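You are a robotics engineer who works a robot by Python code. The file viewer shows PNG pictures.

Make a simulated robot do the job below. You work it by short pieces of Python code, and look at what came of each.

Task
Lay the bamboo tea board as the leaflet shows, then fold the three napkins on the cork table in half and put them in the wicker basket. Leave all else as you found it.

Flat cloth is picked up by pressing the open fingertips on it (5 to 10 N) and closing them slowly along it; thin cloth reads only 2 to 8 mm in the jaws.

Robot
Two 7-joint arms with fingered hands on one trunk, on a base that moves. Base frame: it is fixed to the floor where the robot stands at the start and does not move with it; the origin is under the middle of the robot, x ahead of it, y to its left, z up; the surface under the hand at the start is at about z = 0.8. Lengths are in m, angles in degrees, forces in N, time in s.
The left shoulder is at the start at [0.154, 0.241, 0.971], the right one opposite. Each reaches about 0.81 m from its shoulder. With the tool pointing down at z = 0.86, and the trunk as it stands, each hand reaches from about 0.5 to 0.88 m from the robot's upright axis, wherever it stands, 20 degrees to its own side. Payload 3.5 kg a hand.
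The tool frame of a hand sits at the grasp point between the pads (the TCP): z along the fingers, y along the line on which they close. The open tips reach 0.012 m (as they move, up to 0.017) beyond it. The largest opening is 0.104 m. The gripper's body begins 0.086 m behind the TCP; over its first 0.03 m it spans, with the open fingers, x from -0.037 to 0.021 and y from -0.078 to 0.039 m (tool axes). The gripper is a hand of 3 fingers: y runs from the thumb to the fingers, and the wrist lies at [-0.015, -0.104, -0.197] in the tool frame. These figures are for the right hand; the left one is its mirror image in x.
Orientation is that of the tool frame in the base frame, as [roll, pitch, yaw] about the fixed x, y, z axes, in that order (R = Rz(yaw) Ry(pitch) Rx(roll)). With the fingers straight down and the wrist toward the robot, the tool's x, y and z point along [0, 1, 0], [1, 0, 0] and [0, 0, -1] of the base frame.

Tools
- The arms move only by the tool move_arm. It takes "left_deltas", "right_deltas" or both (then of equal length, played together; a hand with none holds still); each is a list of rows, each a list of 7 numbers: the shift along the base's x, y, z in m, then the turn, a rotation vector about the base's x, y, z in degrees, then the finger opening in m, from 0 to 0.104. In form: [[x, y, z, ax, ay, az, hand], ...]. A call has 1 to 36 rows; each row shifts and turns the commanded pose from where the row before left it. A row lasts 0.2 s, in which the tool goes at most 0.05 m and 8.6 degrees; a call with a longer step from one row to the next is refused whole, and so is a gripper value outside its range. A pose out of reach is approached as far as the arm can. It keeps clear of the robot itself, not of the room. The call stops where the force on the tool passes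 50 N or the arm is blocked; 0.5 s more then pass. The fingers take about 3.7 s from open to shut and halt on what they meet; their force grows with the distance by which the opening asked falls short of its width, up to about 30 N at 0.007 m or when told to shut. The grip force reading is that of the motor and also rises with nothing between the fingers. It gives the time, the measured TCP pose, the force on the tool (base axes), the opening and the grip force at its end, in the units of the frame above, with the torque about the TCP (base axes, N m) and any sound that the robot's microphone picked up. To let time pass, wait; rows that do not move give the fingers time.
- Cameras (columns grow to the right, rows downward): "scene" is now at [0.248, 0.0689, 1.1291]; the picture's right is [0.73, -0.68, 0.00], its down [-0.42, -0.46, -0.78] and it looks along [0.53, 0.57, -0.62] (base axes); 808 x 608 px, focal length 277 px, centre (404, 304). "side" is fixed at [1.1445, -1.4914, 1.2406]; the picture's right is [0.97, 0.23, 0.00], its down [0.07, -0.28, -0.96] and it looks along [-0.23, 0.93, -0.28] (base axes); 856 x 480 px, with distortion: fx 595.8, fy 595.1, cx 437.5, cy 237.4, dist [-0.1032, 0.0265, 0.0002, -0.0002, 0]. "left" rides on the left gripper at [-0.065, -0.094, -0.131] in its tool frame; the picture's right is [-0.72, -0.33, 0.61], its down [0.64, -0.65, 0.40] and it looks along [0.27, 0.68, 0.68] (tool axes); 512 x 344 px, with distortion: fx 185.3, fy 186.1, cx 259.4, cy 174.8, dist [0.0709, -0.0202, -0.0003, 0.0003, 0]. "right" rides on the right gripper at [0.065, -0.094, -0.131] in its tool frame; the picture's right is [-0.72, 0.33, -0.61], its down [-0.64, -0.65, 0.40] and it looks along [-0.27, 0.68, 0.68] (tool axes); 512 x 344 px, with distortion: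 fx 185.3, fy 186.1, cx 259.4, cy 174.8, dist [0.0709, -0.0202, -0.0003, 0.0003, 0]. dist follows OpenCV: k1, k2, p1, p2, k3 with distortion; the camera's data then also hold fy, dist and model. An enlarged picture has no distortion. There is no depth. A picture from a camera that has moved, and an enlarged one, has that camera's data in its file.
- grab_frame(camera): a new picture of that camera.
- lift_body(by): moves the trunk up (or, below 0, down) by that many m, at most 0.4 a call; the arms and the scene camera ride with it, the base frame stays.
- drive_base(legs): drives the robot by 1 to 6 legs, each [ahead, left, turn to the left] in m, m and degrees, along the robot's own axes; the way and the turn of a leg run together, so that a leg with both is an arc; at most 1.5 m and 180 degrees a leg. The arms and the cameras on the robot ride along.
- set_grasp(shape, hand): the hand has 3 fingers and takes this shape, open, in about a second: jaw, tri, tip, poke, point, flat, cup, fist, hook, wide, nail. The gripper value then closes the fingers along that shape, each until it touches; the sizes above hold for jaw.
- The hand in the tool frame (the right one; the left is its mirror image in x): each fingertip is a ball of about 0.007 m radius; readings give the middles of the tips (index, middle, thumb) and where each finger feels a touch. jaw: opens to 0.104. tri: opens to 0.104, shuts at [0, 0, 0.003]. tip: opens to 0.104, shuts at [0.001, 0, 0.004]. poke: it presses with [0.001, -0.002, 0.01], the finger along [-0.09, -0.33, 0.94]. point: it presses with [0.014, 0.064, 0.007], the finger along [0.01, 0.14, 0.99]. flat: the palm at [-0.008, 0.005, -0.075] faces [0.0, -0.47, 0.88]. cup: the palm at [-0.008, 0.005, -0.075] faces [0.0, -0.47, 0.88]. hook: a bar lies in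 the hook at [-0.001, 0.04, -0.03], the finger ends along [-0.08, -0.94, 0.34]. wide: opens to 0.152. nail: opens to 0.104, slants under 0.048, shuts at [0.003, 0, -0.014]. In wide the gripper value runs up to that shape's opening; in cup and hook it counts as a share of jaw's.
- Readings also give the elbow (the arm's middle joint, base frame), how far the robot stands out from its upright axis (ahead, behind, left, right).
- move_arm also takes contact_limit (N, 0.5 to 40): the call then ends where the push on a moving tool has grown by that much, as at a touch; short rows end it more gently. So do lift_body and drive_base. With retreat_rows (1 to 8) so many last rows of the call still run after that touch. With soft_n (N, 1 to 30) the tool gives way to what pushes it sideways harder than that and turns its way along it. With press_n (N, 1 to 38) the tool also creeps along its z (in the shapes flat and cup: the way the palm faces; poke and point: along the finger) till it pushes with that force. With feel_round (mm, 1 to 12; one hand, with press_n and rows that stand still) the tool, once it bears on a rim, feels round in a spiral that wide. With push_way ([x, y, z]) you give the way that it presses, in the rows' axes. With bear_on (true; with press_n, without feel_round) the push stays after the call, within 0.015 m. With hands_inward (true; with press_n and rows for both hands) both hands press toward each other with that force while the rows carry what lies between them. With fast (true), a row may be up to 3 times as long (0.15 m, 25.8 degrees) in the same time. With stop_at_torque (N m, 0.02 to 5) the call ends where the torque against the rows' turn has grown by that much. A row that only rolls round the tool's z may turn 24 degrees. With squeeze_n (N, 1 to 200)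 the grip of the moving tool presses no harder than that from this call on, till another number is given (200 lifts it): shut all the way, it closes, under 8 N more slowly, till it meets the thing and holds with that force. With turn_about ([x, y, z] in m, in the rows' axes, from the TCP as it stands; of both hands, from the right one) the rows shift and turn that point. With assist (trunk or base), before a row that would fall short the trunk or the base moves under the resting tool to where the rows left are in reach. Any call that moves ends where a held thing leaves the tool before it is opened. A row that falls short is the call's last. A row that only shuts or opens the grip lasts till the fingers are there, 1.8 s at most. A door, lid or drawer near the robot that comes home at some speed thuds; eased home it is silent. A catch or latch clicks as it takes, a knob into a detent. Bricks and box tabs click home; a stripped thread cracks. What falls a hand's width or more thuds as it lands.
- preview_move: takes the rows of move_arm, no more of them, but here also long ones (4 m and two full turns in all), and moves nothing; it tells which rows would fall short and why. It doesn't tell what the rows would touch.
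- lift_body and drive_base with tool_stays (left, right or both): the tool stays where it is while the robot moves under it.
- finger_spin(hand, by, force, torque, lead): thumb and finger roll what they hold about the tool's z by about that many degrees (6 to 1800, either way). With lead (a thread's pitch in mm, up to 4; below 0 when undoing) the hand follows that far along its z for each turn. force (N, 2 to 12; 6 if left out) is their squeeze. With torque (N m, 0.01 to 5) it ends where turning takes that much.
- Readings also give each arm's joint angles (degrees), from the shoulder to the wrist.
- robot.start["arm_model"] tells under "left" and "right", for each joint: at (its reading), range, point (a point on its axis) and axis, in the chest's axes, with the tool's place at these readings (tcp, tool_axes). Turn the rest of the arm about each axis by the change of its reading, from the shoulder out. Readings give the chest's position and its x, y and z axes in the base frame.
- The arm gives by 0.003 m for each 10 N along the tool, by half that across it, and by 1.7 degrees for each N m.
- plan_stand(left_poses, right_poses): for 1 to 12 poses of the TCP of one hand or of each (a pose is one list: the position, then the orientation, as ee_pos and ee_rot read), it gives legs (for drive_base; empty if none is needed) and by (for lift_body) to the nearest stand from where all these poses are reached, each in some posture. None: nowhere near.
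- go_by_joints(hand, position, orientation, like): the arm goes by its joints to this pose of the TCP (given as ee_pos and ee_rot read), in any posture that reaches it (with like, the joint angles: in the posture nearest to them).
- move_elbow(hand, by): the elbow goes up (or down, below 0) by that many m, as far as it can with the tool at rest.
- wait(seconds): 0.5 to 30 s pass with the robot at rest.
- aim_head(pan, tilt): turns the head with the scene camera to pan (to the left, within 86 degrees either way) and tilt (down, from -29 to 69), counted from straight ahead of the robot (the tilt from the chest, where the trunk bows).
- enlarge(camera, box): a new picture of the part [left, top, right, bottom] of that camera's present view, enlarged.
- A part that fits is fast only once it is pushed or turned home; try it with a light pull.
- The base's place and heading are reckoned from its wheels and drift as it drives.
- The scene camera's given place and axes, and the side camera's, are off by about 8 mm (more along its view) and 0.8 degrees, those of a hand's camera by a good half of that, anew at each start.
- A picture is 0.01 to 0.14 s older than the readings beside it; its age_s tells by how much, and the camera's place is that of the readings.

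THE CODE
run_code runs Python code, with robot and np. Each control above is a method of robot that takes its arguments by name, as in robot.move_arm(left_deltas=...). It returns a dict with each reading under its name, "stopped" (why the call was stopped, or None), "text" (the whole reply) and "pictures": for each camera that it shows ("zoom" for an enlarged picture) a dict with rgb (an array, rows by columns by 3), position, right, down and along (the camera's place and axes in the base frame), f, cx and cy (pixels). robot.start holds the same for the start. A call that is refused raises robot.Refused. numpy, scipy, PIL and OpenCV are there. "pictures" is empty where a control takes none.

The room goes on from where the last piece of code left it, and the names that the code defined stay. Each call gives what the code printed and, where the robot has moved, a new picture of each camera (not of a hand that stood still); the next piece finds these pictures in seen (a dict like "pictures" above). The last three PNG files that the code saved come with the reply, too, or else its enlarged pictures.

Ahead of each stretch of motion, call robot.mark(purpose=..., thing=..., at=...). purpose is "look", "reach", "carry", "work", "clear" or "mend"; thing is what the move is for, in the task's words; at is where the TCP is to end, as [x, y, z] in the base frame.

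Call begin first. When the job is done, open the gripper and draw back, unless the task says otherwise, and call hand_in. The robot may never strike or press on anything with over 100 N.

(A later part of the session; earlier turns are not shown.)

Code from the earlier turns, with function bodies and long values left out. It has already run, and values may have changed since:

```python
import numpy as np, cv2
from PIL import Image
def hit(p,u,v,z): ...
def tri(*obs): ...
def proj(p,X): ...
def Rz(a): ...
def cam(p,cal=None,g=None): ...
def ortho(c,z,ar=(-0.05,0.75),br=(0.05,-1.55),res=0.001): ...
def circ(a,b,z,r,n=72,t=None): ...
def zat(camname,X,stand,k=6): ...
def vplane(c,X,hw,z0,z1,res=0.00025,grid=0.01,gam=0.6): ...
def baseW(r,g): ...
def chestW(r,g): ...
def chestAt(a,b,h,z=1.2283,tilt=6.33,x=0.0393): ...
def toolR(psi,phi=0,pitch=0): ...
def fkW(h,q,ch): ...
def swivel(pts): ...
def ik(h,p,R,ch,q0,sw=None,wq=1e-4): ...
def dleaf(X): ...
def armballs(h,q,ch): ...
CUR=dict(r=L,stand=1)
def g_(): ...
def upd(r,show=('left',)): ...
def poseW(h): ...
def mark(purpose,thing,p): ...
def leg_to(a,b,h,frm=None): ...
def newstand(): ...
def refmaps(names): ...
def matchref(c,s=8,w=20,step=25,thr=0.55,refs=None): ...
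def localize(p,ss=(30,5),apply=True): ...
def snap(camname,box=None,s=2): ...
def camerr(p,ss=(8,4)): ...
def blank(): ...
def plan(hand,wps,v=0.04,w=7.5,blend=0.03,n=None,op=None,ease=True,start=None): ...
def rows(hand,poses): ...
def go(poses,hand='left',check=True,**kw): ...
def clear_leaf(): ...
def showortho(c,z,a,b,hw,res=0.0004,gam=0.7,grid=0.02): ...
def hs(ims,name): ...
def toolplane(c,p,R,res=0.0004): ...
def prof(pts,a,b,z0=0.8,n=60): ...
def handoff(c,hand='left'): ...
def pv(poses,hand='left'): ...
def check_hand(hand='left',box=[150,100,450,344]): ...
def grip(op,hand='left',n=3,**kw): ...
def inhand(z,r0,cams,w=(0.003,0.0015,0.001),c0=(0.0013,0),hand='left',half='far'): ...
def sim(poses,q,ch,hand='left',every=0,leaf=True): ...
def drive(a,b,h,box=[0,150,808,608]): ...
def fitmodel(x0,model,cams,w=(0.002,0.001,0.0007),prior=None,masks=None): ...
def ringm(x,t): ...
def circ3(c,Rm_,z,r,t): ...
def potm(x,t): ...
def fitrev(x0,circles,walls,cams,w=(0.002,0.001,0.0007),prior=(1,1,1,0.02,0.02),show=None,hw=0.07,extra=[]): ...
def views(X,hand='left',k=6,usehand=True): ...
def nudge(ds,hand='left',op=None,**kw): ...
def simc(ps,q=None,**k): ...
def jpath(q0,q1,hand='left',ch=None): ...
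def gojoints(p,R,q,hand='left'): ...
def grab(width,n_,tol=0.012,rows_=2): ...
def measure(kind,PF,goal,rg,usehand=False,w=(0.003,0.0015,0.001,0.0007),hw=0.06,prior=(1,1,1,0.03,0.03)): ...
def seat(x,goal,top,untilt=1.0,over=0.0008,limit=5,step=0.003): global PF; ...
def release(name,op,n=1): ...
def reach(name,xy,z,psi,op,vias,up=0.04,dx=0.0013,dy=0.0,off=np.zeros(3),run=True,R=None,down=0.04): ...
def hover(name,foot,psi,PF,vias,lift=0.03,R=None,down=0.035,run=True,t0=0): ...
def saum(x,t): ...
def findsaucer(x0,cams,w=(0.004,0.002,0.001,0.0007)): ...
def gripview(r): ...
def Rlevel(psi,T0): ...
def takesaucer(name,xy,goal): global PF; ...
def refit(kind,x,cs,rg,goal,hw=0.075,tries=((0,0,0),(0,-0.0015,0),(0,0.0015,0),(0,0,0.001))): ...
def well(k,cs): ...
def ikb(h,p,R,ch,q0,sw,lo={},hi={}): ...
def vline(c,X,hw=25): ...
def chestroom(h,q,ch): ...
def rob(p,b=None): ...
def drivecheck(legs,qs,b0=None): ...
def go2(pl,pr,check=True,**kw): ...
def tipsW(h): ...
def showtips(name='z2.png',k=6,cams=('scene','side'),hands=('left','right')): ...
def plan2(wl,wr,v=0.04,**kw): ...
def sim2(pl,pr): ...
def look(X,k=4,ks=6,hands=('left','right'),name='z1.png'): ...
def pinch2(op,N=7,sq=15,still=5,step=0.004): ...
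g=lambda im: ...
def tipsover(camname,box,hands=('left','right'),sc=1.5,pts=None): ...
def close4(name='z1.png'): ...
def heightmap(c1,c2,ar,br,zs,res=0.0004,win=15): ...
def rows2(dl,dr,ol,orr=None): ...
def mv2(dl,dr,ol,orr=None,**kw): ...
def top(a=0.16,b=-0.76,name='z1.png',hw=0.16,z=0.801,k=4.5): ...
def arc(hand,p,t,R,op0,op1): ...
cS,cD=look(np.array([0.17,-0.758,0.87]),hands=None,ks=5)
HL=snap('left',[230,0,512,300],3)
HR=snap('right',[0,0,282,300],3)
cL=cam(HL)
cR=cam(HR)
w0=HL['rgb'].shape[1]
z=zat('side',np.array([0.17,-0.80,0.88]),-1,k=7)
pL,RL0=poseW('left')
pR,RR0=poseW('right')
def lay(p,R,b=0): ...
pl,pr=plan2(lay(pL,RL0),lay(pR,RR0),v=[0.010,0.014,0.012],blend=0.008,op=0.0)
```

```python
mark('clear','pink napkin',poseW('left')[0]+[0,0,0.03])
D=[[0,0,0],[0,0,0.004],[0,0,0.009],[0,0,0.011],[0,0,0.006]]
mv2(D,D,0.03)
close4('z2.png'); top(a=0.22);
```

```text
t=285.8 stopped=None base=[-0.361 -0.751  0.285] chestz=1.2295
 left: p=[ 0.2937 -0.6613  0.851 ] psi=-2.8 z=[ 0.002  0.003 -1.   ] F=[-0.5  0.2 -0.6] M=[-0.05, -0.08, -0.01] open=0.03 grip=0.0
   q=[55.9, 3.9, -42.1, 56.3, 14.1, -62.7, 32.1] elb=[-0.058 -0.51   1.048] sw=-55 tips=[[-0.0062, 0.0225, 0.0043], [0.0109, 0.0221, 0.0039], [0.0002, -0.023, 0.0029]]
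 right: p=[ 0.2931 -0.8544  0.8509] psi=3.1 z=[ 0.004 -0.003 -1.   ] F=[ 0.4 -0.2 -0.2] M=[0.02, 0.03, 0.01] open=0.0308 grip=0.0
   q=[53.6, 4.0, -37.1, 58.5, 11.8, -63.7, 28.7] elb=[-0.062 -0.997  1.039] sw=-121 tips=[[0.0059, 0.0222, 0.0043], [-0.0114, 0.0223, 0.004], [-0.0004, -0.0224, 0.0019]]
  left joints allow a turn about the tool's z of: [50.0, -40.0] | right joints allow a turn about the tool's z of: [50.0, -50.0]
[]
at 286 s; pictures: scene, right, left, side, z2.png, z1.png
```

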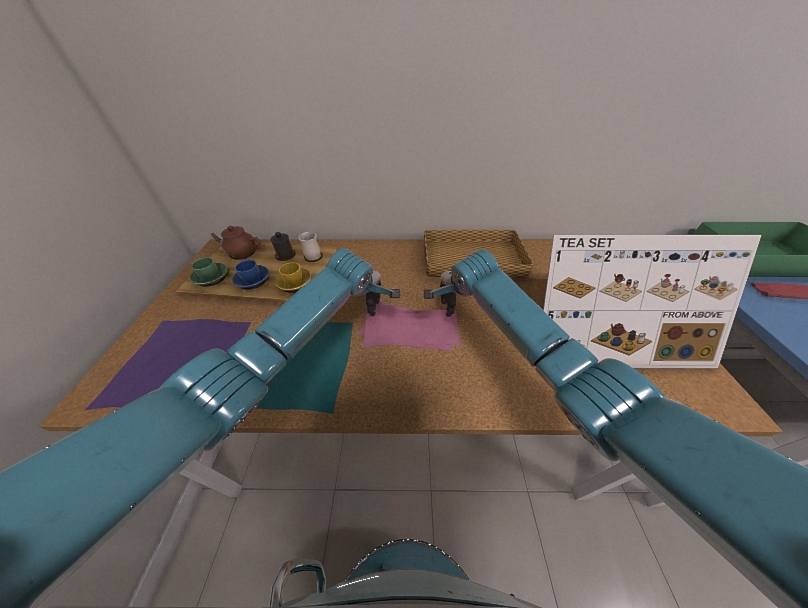

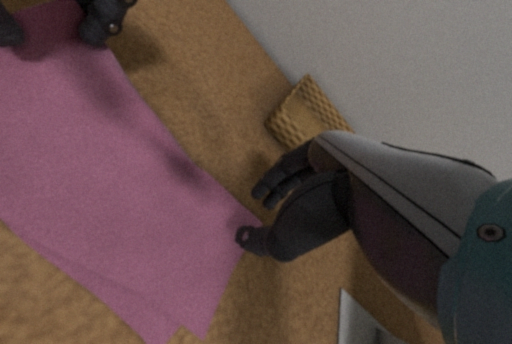

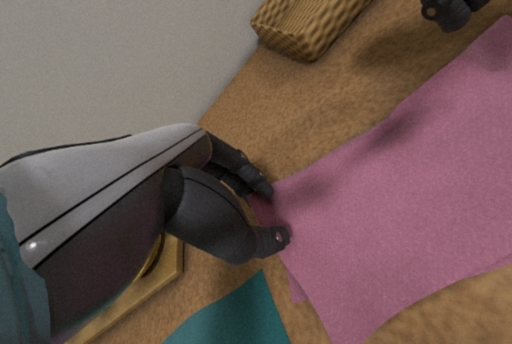

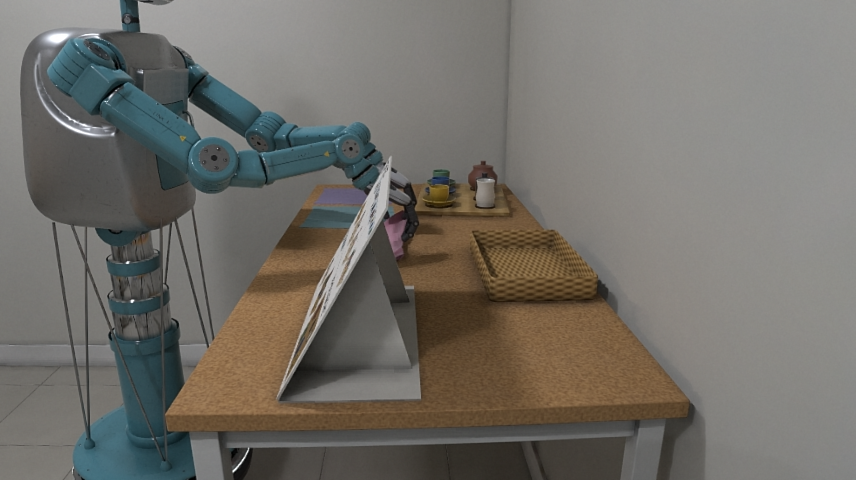

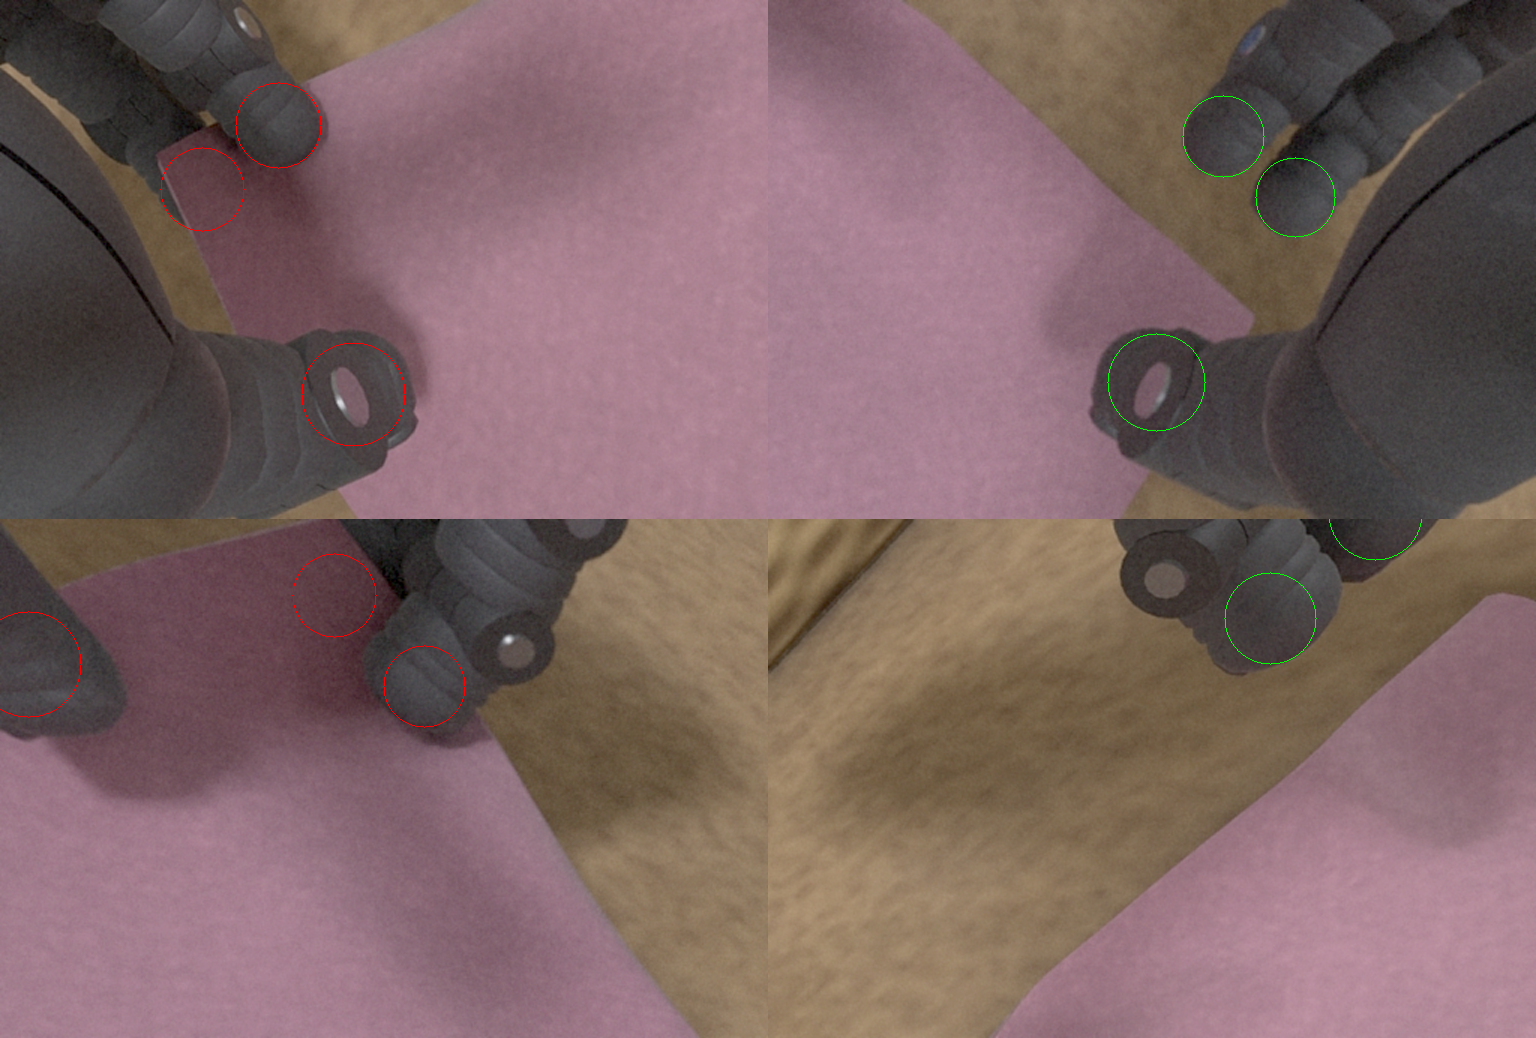

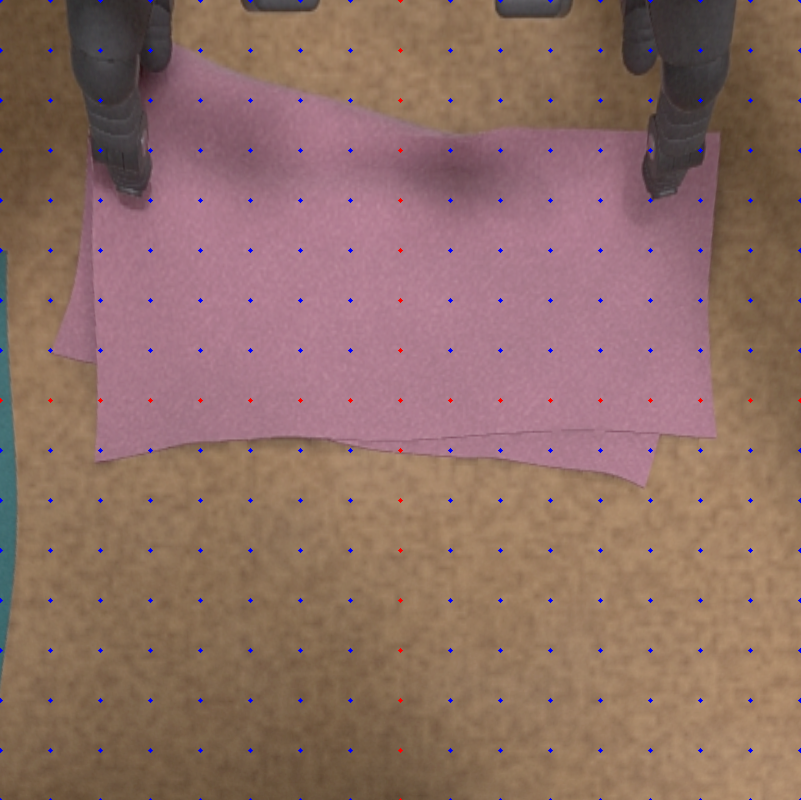

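```python
z=zat('side',np.array([0.31,-0.70,0.84]),-1,k=9); c=cam(z); im=g(z['rgb'])
for t in tipsW('left'):
    u,v=proj(c,t)[0]; cv2.circle(im,(int(u),int(v)),int(0.007*c['f']/((t-c['position'])@c['along'])),(255,0,0),1)
i1,_=tipsover('left',[225,170,290,214]); hs([im,i1],'z1.png')
i2,_=tipsover('right',[60,0,150,60]); Image.fromarray(i2).save('z2.png'); print(np.round(tipsW('left'),4))
```

```text
[[ 0.3159 -0.6686  0.8467]
 [ 0.3163 -0.6515  0.8472]
 [ 0.2708 -0.66    0.8481]]
at 286 s; pictures: z1.png, z2.png
```

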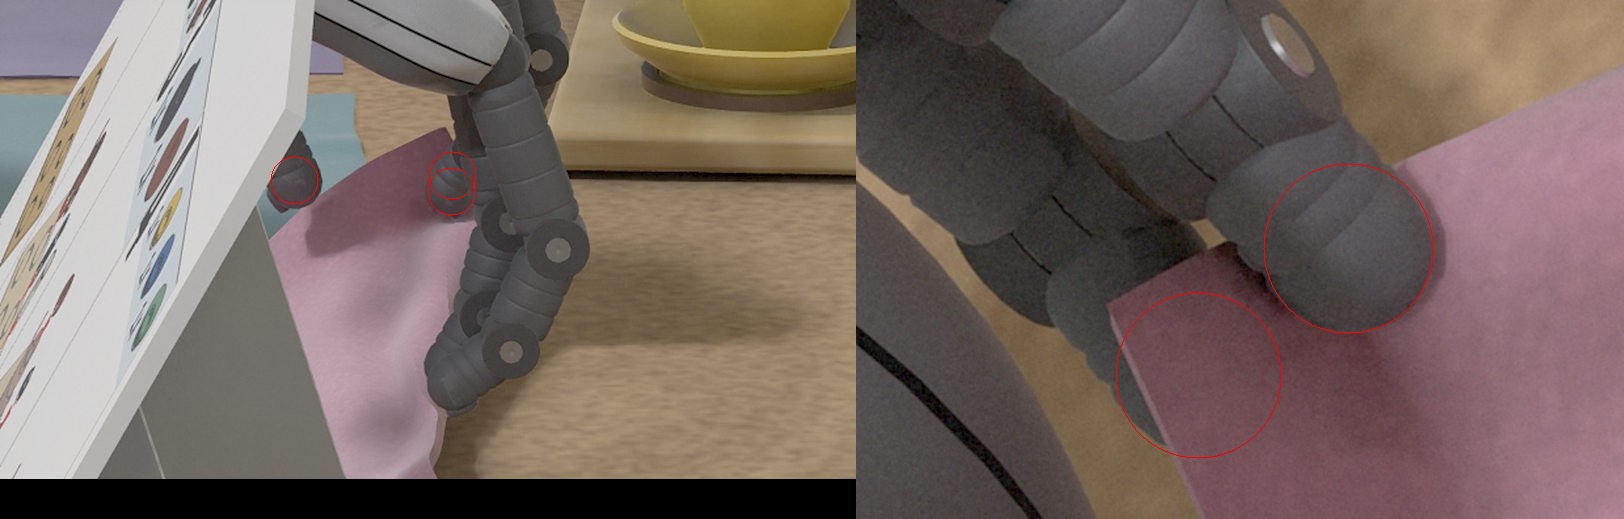

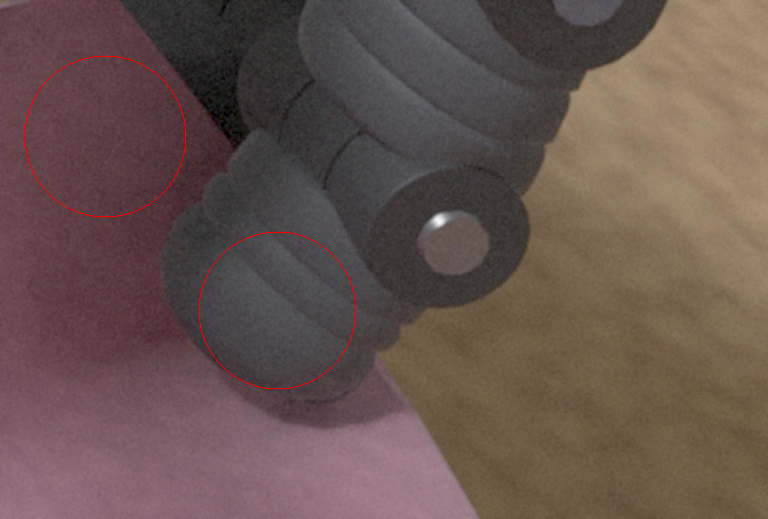

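```python
mark('mend','pink napkin',poseW('left')[0]+[0.025,0,-0.028])
nudge([[0.003,0,-0.005],[0.006,0,-0.009],[0.007,0,-0.009],[0.006,0,-0.005],[0.003,0,0]],op=0.056)
i1,_=tipsover('left',[205,150,350,250]); z=zat('side',np.array([0.33,-0.70,0.83]),-1,k=8); hs([i1,g(z['rgb'])],'z2.png'); top(a=0.25);
```

```text
t=287.4 stopped=None base=[-0.361 -0.751  0.285] chestz=1.2295
 left: p=[ 0.3188 -0.662   0.823 ] psi=-2.8 z=[ 0.002  0.002 -1.   ] F=[-0.7  0.1  0.2] M=[-0.03, -0.08, 0.01] open=0.0543 grip=0.1
   q=[61.8, -2.5, -41.6, 34.3, 15.3, -49.8, 28.2] elb=[-0.041 -0.544  1.075] sw=-55 tips=[[-0.0057, 0.0354, 0.0037], [0.0115, 0.035, 0.0038], [-0.0002, -0.0359, 0.0023]]
  left joints allow a turn about the tool's z of: [20.0, -20.0]
at 287 s; pictures: scene, left, side, z2.png, z1.png
```

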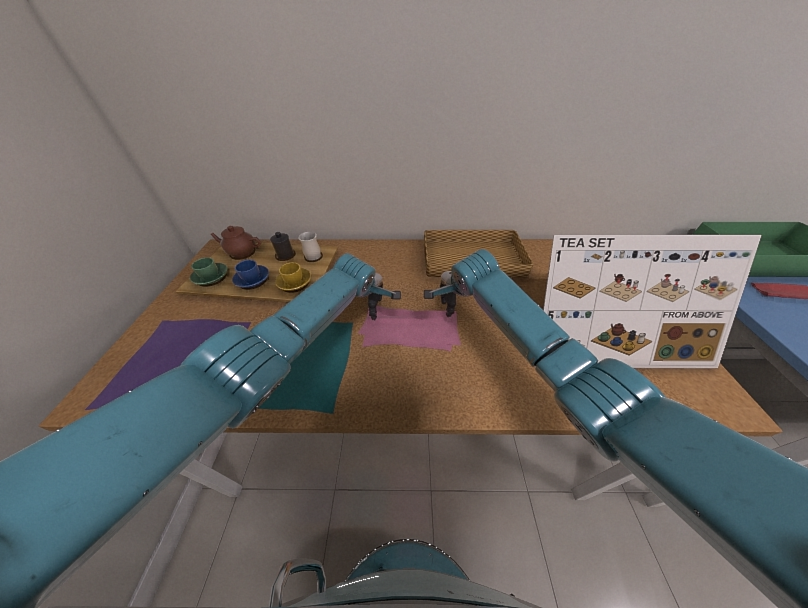

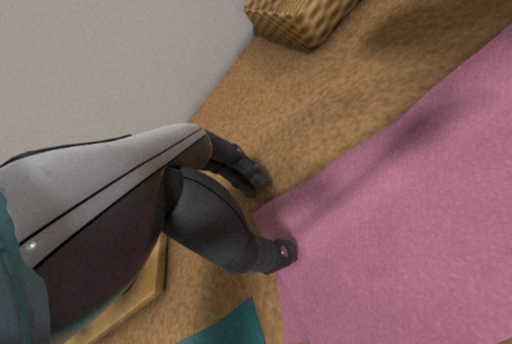

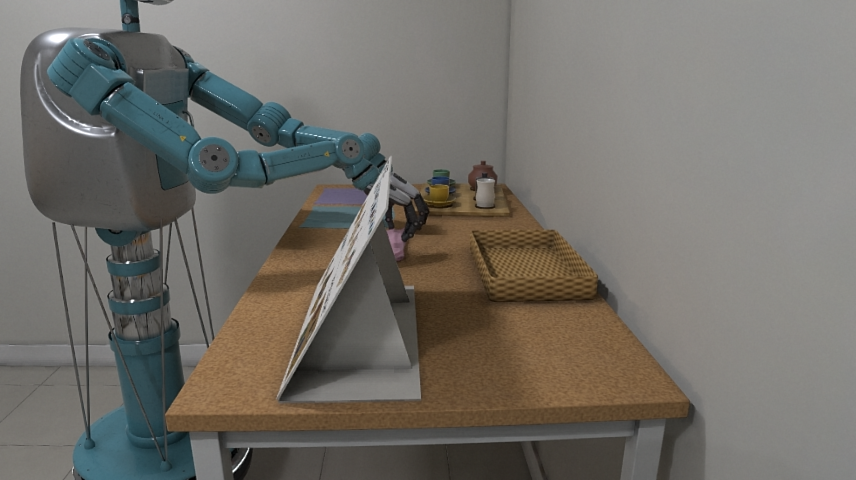

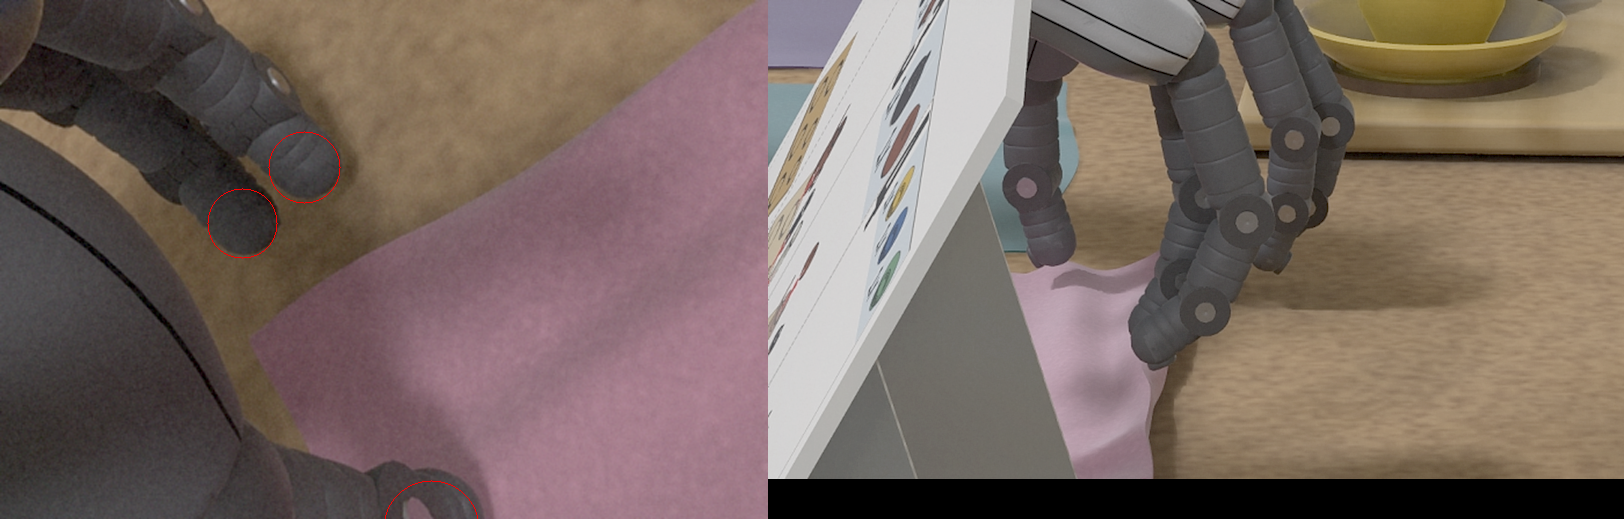

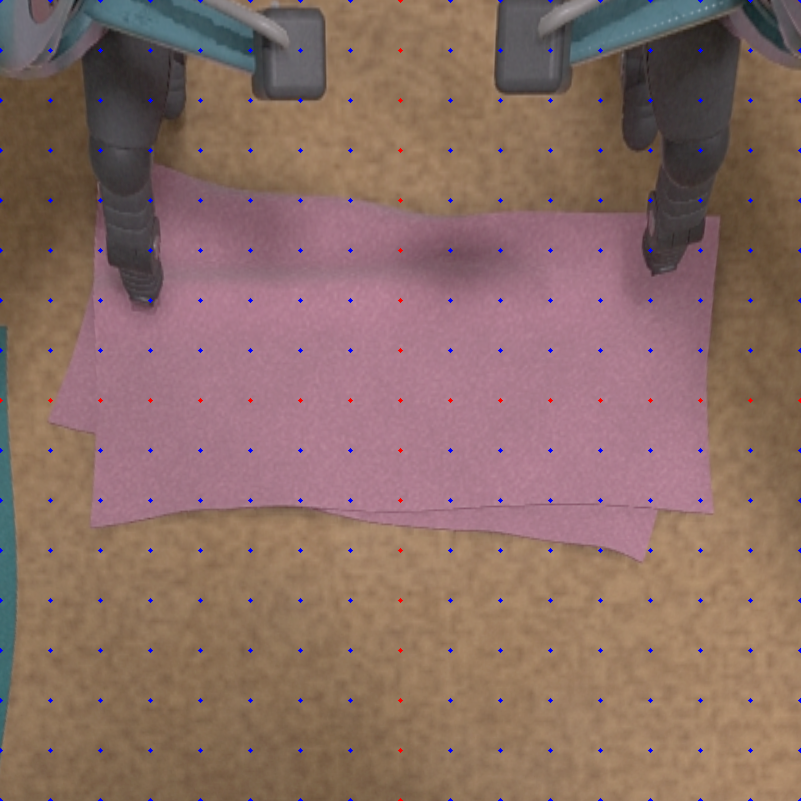

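```python
def rigid2(A,B):
    A=np.array(A,float);B=np.array(B,float); a=A-A.mean(0); b=B-B.mean(0); th=np.arctan2((a[:,0]*b[:,1]-a[:,1]*b[:,0]).sum(),(a*b).sum()); return th,A.mean(0),B.mean(0)
def applyT(T,p,s=1.0):
    th,ca,cb=T; q=np.array(p,float).copy(); q[:2]=(Rz(th*s)[:2,:2]@(q[:2]-ca))+ca+(cb-ca)*s; return q
T2=rigid2([(0.200,-0.637),(0.205,-0.885)],[(0.241,-0.620),(0.186,-0.857)]); print(np.degrees(T2[0]))
aL=np.array([0.268,-0.668,0.8165]); aR=np.array([0.236,-0.858,0.8165]); print(applyT(T2,aL),applyT(T2,aR))
RaL=toolR(2); RaR=toolR(12)
pL,_=poseW('left'); pR,_=poseW('right')
pl,pr=plan2([(pL+[-0.01,0,0.012],None),(aL+[0.005,0,0.016],RaL),(aL,RaL)],[(aR+[0.005,0,0.02],RaR),(aR,RaR)],v=0.014,blend=0.008,op=0.02); sim2(pl,pr); print(len(pl))
mark('mend','pink napkin',aL); go2(pl,pr)
def slide2(T,s0,s1,aL,aR,RaL,RaR,n,N,op,still=3):
    Q=Rz(-g_()[2]); out={}
    for h,a in (('left',aL),('right',aR)):
        ss=np.linspace(s0,s1,n+1); P=np.array([applyT(T,a,s) for s in ss]); dth=np.degrees(T[0])*(s1-s0)/n
        out[h+'_deltas']=[[0,0,0,0,0,0,op]]*still+[[*map(float,Q@d),0,0,float(dth),op] for d in np.diff(P,axis=0)]
    r=robot.move_arm(**out,press_n=N); return upd(r,('left','right'))
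mark('mend','pink napkin',applyT(T2,aL)); slide2(T2,0,0.5,aL,aR,RaL,RaR,7,5,0.02)
top(a=0.25);
```

```text
-14.22022190489208
[ 0.2998 -0.6644  0.8165] [ 0.2221 -0.8408  0.8165]
sim end q [ 50.   4. -43.  60.   7. -64.  41.] sw -56 err 0.0 leaf 0.29 max b -0.458 min elbow z 1.024
sim end q [ 43.  11. -39.  75.  16. -64.  23.] sw -123 err 0.0 leaf 0.129 max b -0.768 min elbow z 0.999
7
t=289.2 stopped=None base=[-0.361 -0.751  0.285] chestz=1.2296
 left: p=[ 0.2681 -0.6677  0.8165] psi=1.9 z=[ 0.  0. -1.] F=[-0.6  0.1 -0.4] M=[-0.02, -0.1, 0.02] open=0.0196 grip=0.1
   q=[51.5, 4.9, -46.5, 59.9, 9.6, -63.1, 42.9] elb=[-0.074 -0.507  1.028] sw=-53 tips=[[-0.0059, 0.0158, 0.0036], [0.0107, 0.0167, 0.0031], [-0.0001, -0.0154, 0.0026]]
 right: p=[ 0.2358 -0.8586  0.8164] psi=11.8 z=[ 0.  0. -1.] F=[0.4 0.3 0.3] M=[-0.06, 0.07, 0.0] open=0.0199 grip=0.1
   q=[43.0, 12.0, -39.8, 74.7, 16.4, -63.5, 24.6] elb=[-0.103 -1.037  1.001] sw=-124 tips=[[0.0055, 0.0172, 0.0035], [-0.0106, 0.0173, 0.004], [0.0, -0.0177, 0.0037]]
  left joints allow a turn about the tool's z of: [60.0, -40.0] | right joints allow a turn about the tool's z of: [80.0, -70.0]
t=291.8 stopped=None base=[-0.361 -0.751  0.285] chestz=1.2297
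 left: p=[ 0.2845 -0.6659  0.8112] psi=-5.3 z=[ 0.003 -0.002 -1.   ] F=[-1.6 -0.3  4.1] M=[-0.01, -0.1, 0.02] open=0.0165 grip=1.3
   q=[54.3, 4.3, -46.4, 52.2, 16.2, -55.4, 32.3] elb=[-0.064 -0.51   1.04 ] sw=-51 tips=[[-0.0053, 0.0115, 0.0019], [0.011, 0.0123, 0.0027], [-0.001, -0.0114, 0.0]]
 right: p=[ 0.2302 -0.8508  0.8129] psi=4.8 z=[ 0.004 -0.001 -1.   ] F=[ 1.2 -1.9  4.2] M=[0.02, 0.09, 0.07] open=0.0213 grip=0.0
   q=[41.4, 9.3, -39.6, 75.4, 8.7, -66.5, 33.1] elb=[-0.109 -1.024  0.994] sw=-121 tips=[[0.0055, 0.0172, 0.0035], [-0.0113, 0.0168, 0.0034], [0.0005, -0.0172, 0.0029]]
  left joints allow a turn about the tool's z of: [40.0, -40.0] | right joints allow a turn about the tool's z of: [70.0, -80.0]
at 292 s; pictures: scene, right, left, side, z1.png
```

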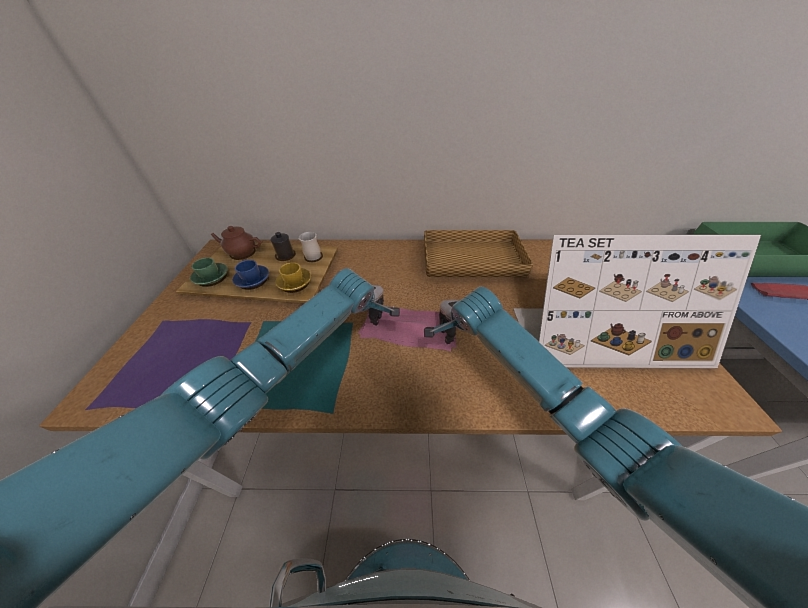

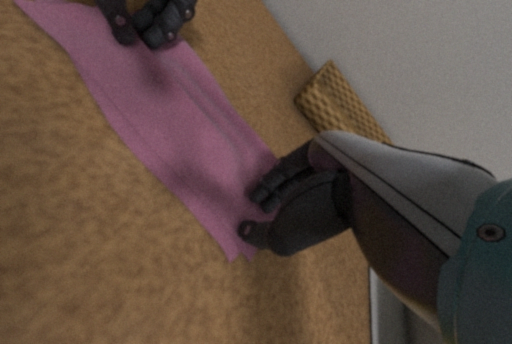

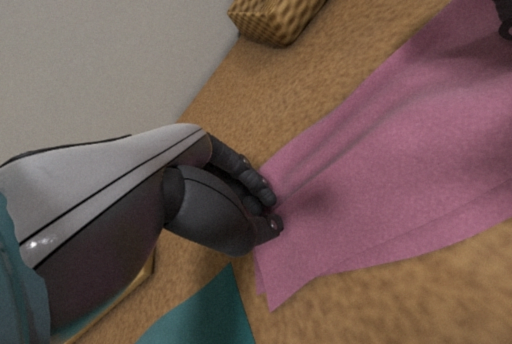

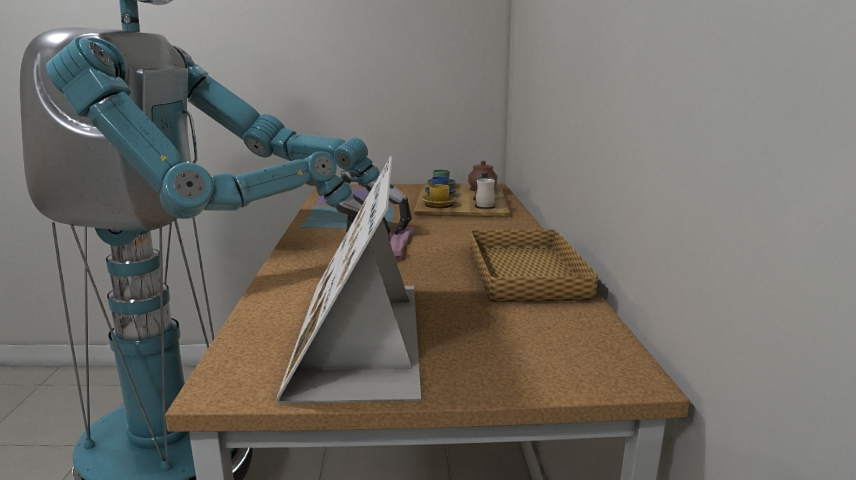

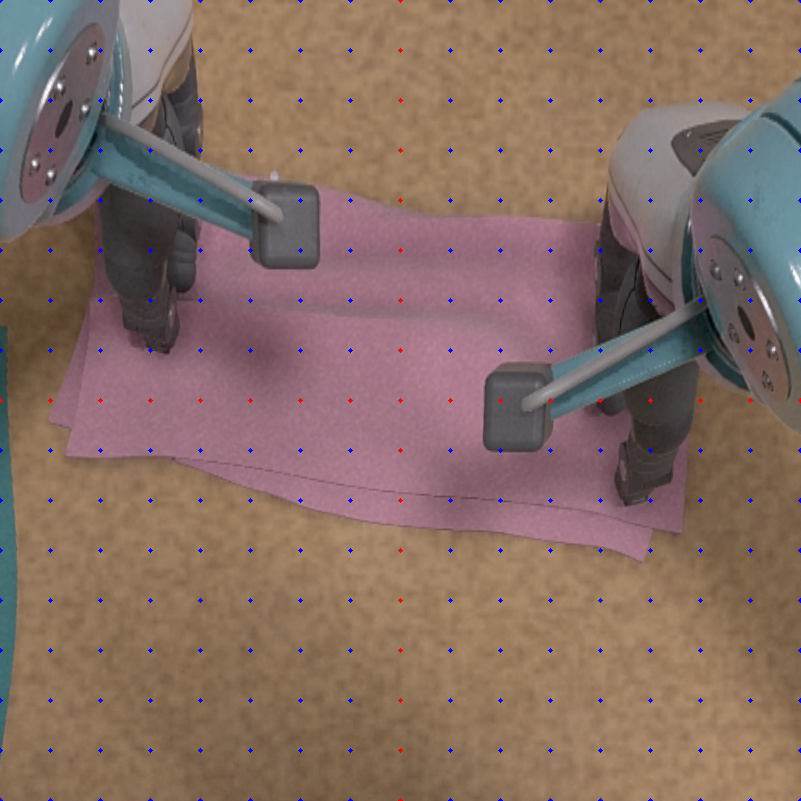

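```python
n=6
DL=[[0.0003,0.0008,0]]*n; DR=[[-0.0021,0.0017,0]]*n
mv2(DL,DR,0.02,press_n=5)
mark('clear','pink napkin',poseW('left')[0]+[0,0,0.035])
mv2([[0,0,0.006],[0,0,0.012],[0,0,0.012],[0,0,0.006]],[[0,0,0.006],[0,0,0.012],[0.01,0,0.012],[0.01,0,0.006]],0.02)
top(a=0.25);
z=robot.enlarge(camera='side',box=[0,0,430,480])['pictures']['zoom']; z['cam']='side'; z['stand']=-1; cz=cam(z)
b0=baseW(CUR['r'],g_())
```

```text
t=293.9 stopped=None base=[-0.361 -0.751  0.285] chestz=1.2297
 left: p=[ 0.287  -0.6633  0.8121] psi=-5.3 z=[ 0.003 -0.006 -1.   ] F=[-1.8 -2.3  5.7] M=[-0.06, -0.06, 0.03] open=0.0165 grip=1.3
   q=[54.7, 4.4, -46.1, 51.5, 16.9, -54.9, 31.6] elb=[-0.063 -0.509  1.042] sw=-51 tips=[[-0.006, 0.0142, 0.003], [0.0109, 0.0128, 0.0037], [-0.0023, -0.0147, 0.0034]]
 right: p=[ 0.2178 -0.8404  0.8131] psi=4.7 z=[ 0.005 -0.001 -1.   ] F=[ 1.6 -1.3  4.4] M=[0.02, 0.08, 0.05] open=0.0207 grip=0.0
   q=[39.8, 8.9, -40.2, 78.3, 6.9, -68.2, 34.8] elb=[-0.116 -1.021  0.989] sw=-121 tips=[[0.0055, 0.0172, 0.0035], [-0.0099, 0.017, 0.0044], [0.0001, -0.0177, 0.0028]]
  left joints allow a turn about the tool's z of: [40.0, -40.0] | right joints allow a turn about the tool's z of: [70.0, -80.0]
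[]
t=295.1 stopped=None base=[-0.361 -0.751  0.285] chestz=1.2296
 left: p=[ 0.286  -0.6607  0.8442] psi=-5.2 z=[-0.    -0.002 -1.   ] F=[-0.3  0.6 -0.9] M=[-0.1, -0.1, -0.03] open=0.0221 grip=0.0
   q=[55.2, 6.4, -45.1, 58.8, 17.6, -61.6, 31.6] elb=[-0.061 -0.498  1.044] sw=-51 tips=[[-0.0057, 0.0165, 0.0033], [0.0112, 0.0167, 0.0044], [-0.0006, -0.0183, 0.0033]]
 right: p=[ 0.2369 -0.8394  0.8463] psi=4.7 z=[ 0.    -0.002 -1.   ] F=[-0.4  0.2 -0.2] M=[-0.01, -0.07, -0.01] open=0.0196 grip=0.1
   q=[44.3, 7.8, -38.8, 77.3, 9.3, -71.8, 32.6] elb=[-0.097 -1.016  1.004] sw=-120 tips=[[0.0055, 0.0172, 0.0035], [-0.011, 0.0171, 0.0039], [0.0019, -0.0173, 0.003]]
  left joints allow a turn about the tool's z of: [50.0, -50.0] | right joints allow a turn about the tool's z of: [70.0, -80.0]
[]
at 295 s; pictures: scene, right, left, side, z1.png
```

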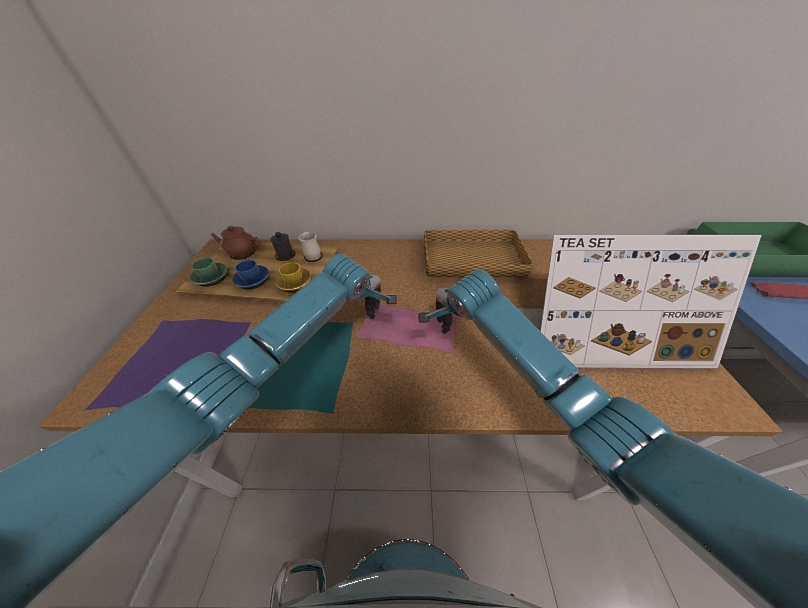

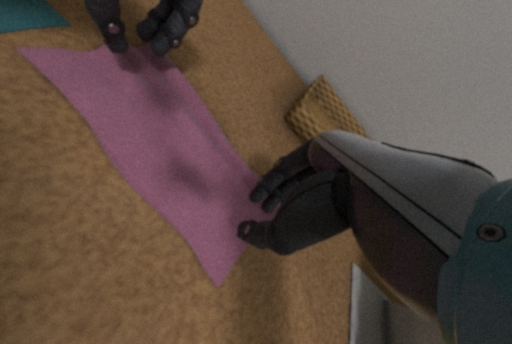

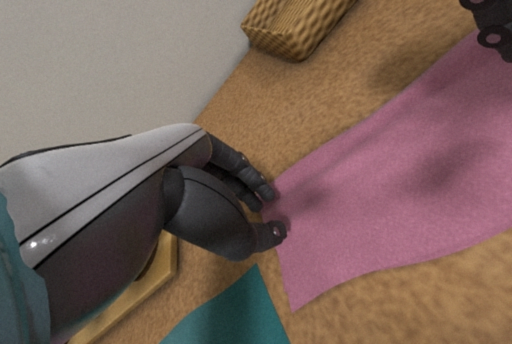

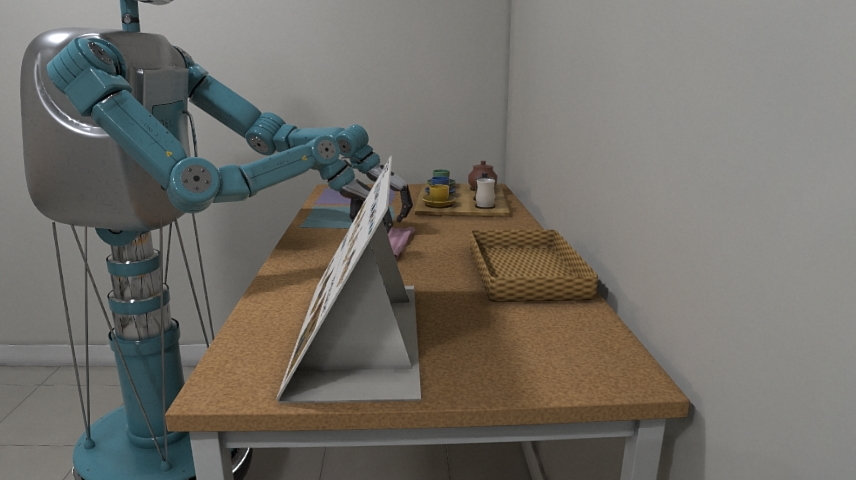

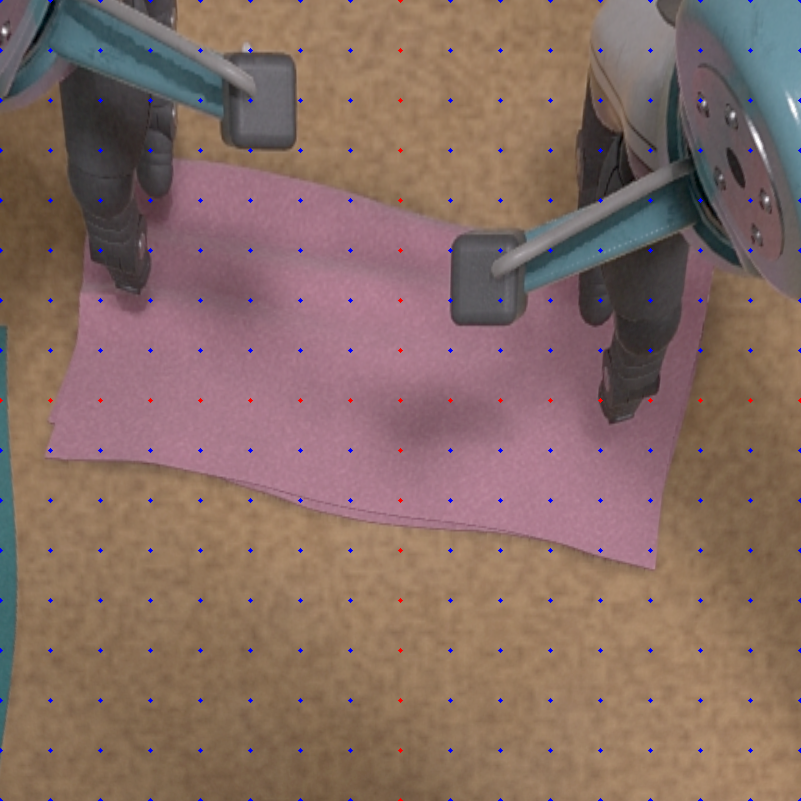

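```python
HSd=snap('side',[0,0,640,480],2); cz=cam(HSd); blank()
def bplane(c,b,ar,zr,res=0.001,grid=0.05):
    aa,zz=np.meshgrid(np.arange(ar[0],ar[1],res),np.arange(zr[1],zr[0],-res)); X=np.stack([aa.ravel(),np.full(aa.size,b),zz.ravel()],1)
    uv=(proj(c,X)-0.5).astype(np.float32).reshape(aa.shape+(2,)); im=g(cv2.remap(c['rgb'],uv[...,0],uv[...,1],cv2.INTER_CUBIC)).copy()
    for a in np.arange(np.ceil(ar[0]/grid)*grid,ar[1],grid):
        for z in np.arange(np.ceil(zr[0]/grid)*grid,zr[1],grid): cv2.circle(im,(int(round((a-ar[0])/res)),int(round((zr[1]-z)/res))),2,(255,0,0) if abs(z-0.8)<1e-6 or abs(a)<1e-6 else (0,0,255),-1)
    return im
hs([bplane(cz,-0.751,(-0.60,0.05),(0.45,1.35)),bplane(cz,-1.052,(0.0,0.70),(0.45,1.35))],'z1.png')
z=zat('scene',np.array([0.36,-1.0,0.88]),CUR['stand'],k=4); Image.fromarray(g(z['rgb'])).save('z2.png')
```

```text
at 295 s; pictures: z0.png, z1.png, z2.png
```

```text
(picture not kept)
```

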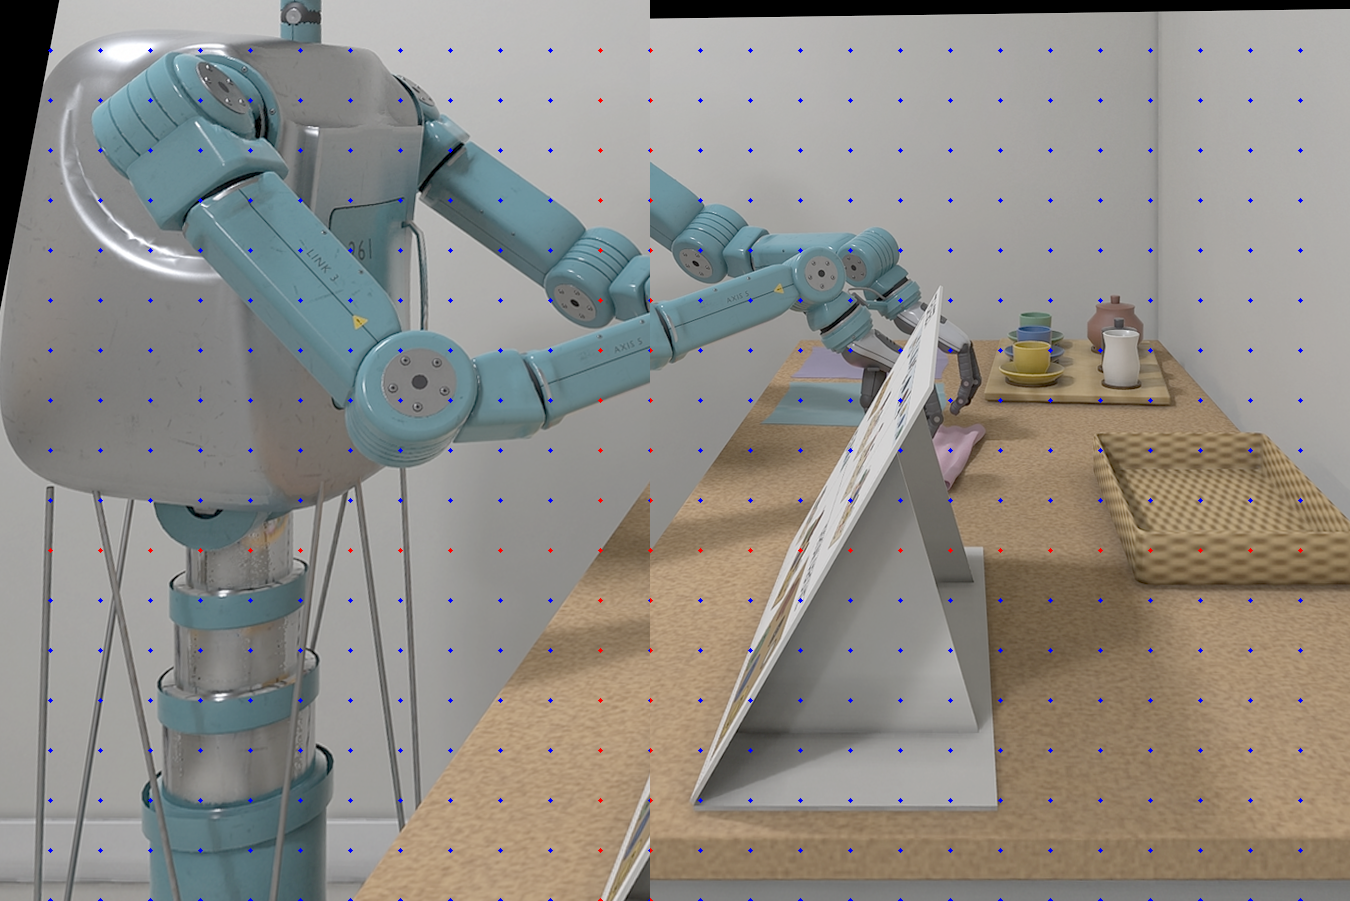

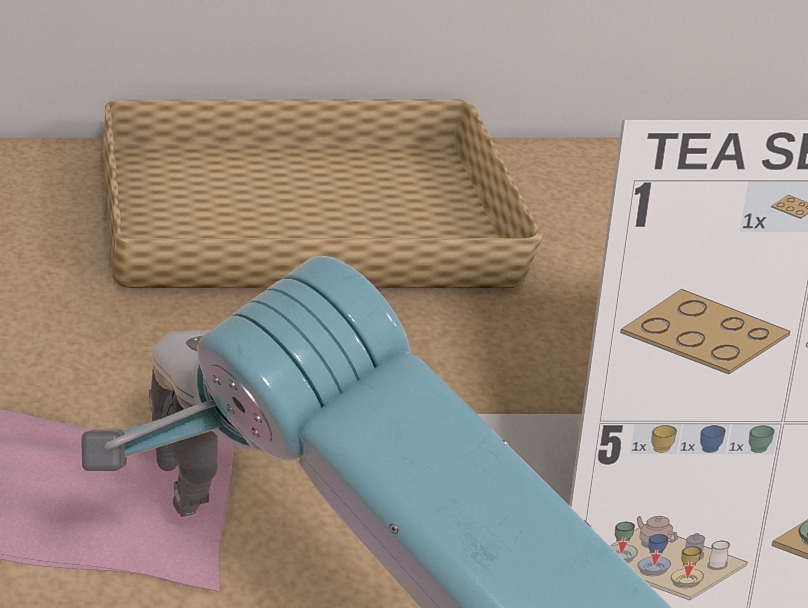

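```python
BK0s=zat('scene',np.array([0.575,-0.975,0.83]),CUR['stand'],k=6); BK0d=zat('side',np.array([0.575,-0.975,0.83]),-1,k=5); cB0s=cam(BK0s); cB0d=cam(BK0d)
Image.fromarray(g(BK0s['rgb'])).save('z1.png'); Image.fromarray(g(BK0d['rgb'])).save('z2.png')
ims=[g(ortho(c,0.85,(0.44,0.72),(-0.78,-1.18),0.0005)[0]) for c in (cB0s,cB0d)]
for im in ims:
    for a in np.arange(0.44,0.721,0.02):
        for b in np.arange(-0.78,-1.181,-0.02): cv2.circle(im,(int(round((-0.78-b)/0.0005)),int(round((0.72-a)/0.0005))),2,(255,0,0) if abs(a-0.58)<1e-6 or abs(b+0.98)<1e-6 else (0,0,255),-1)
hs(ims,'z3.png')
```

```text
at 295 s; pictures: z1.png, z2.png, z3.png
```

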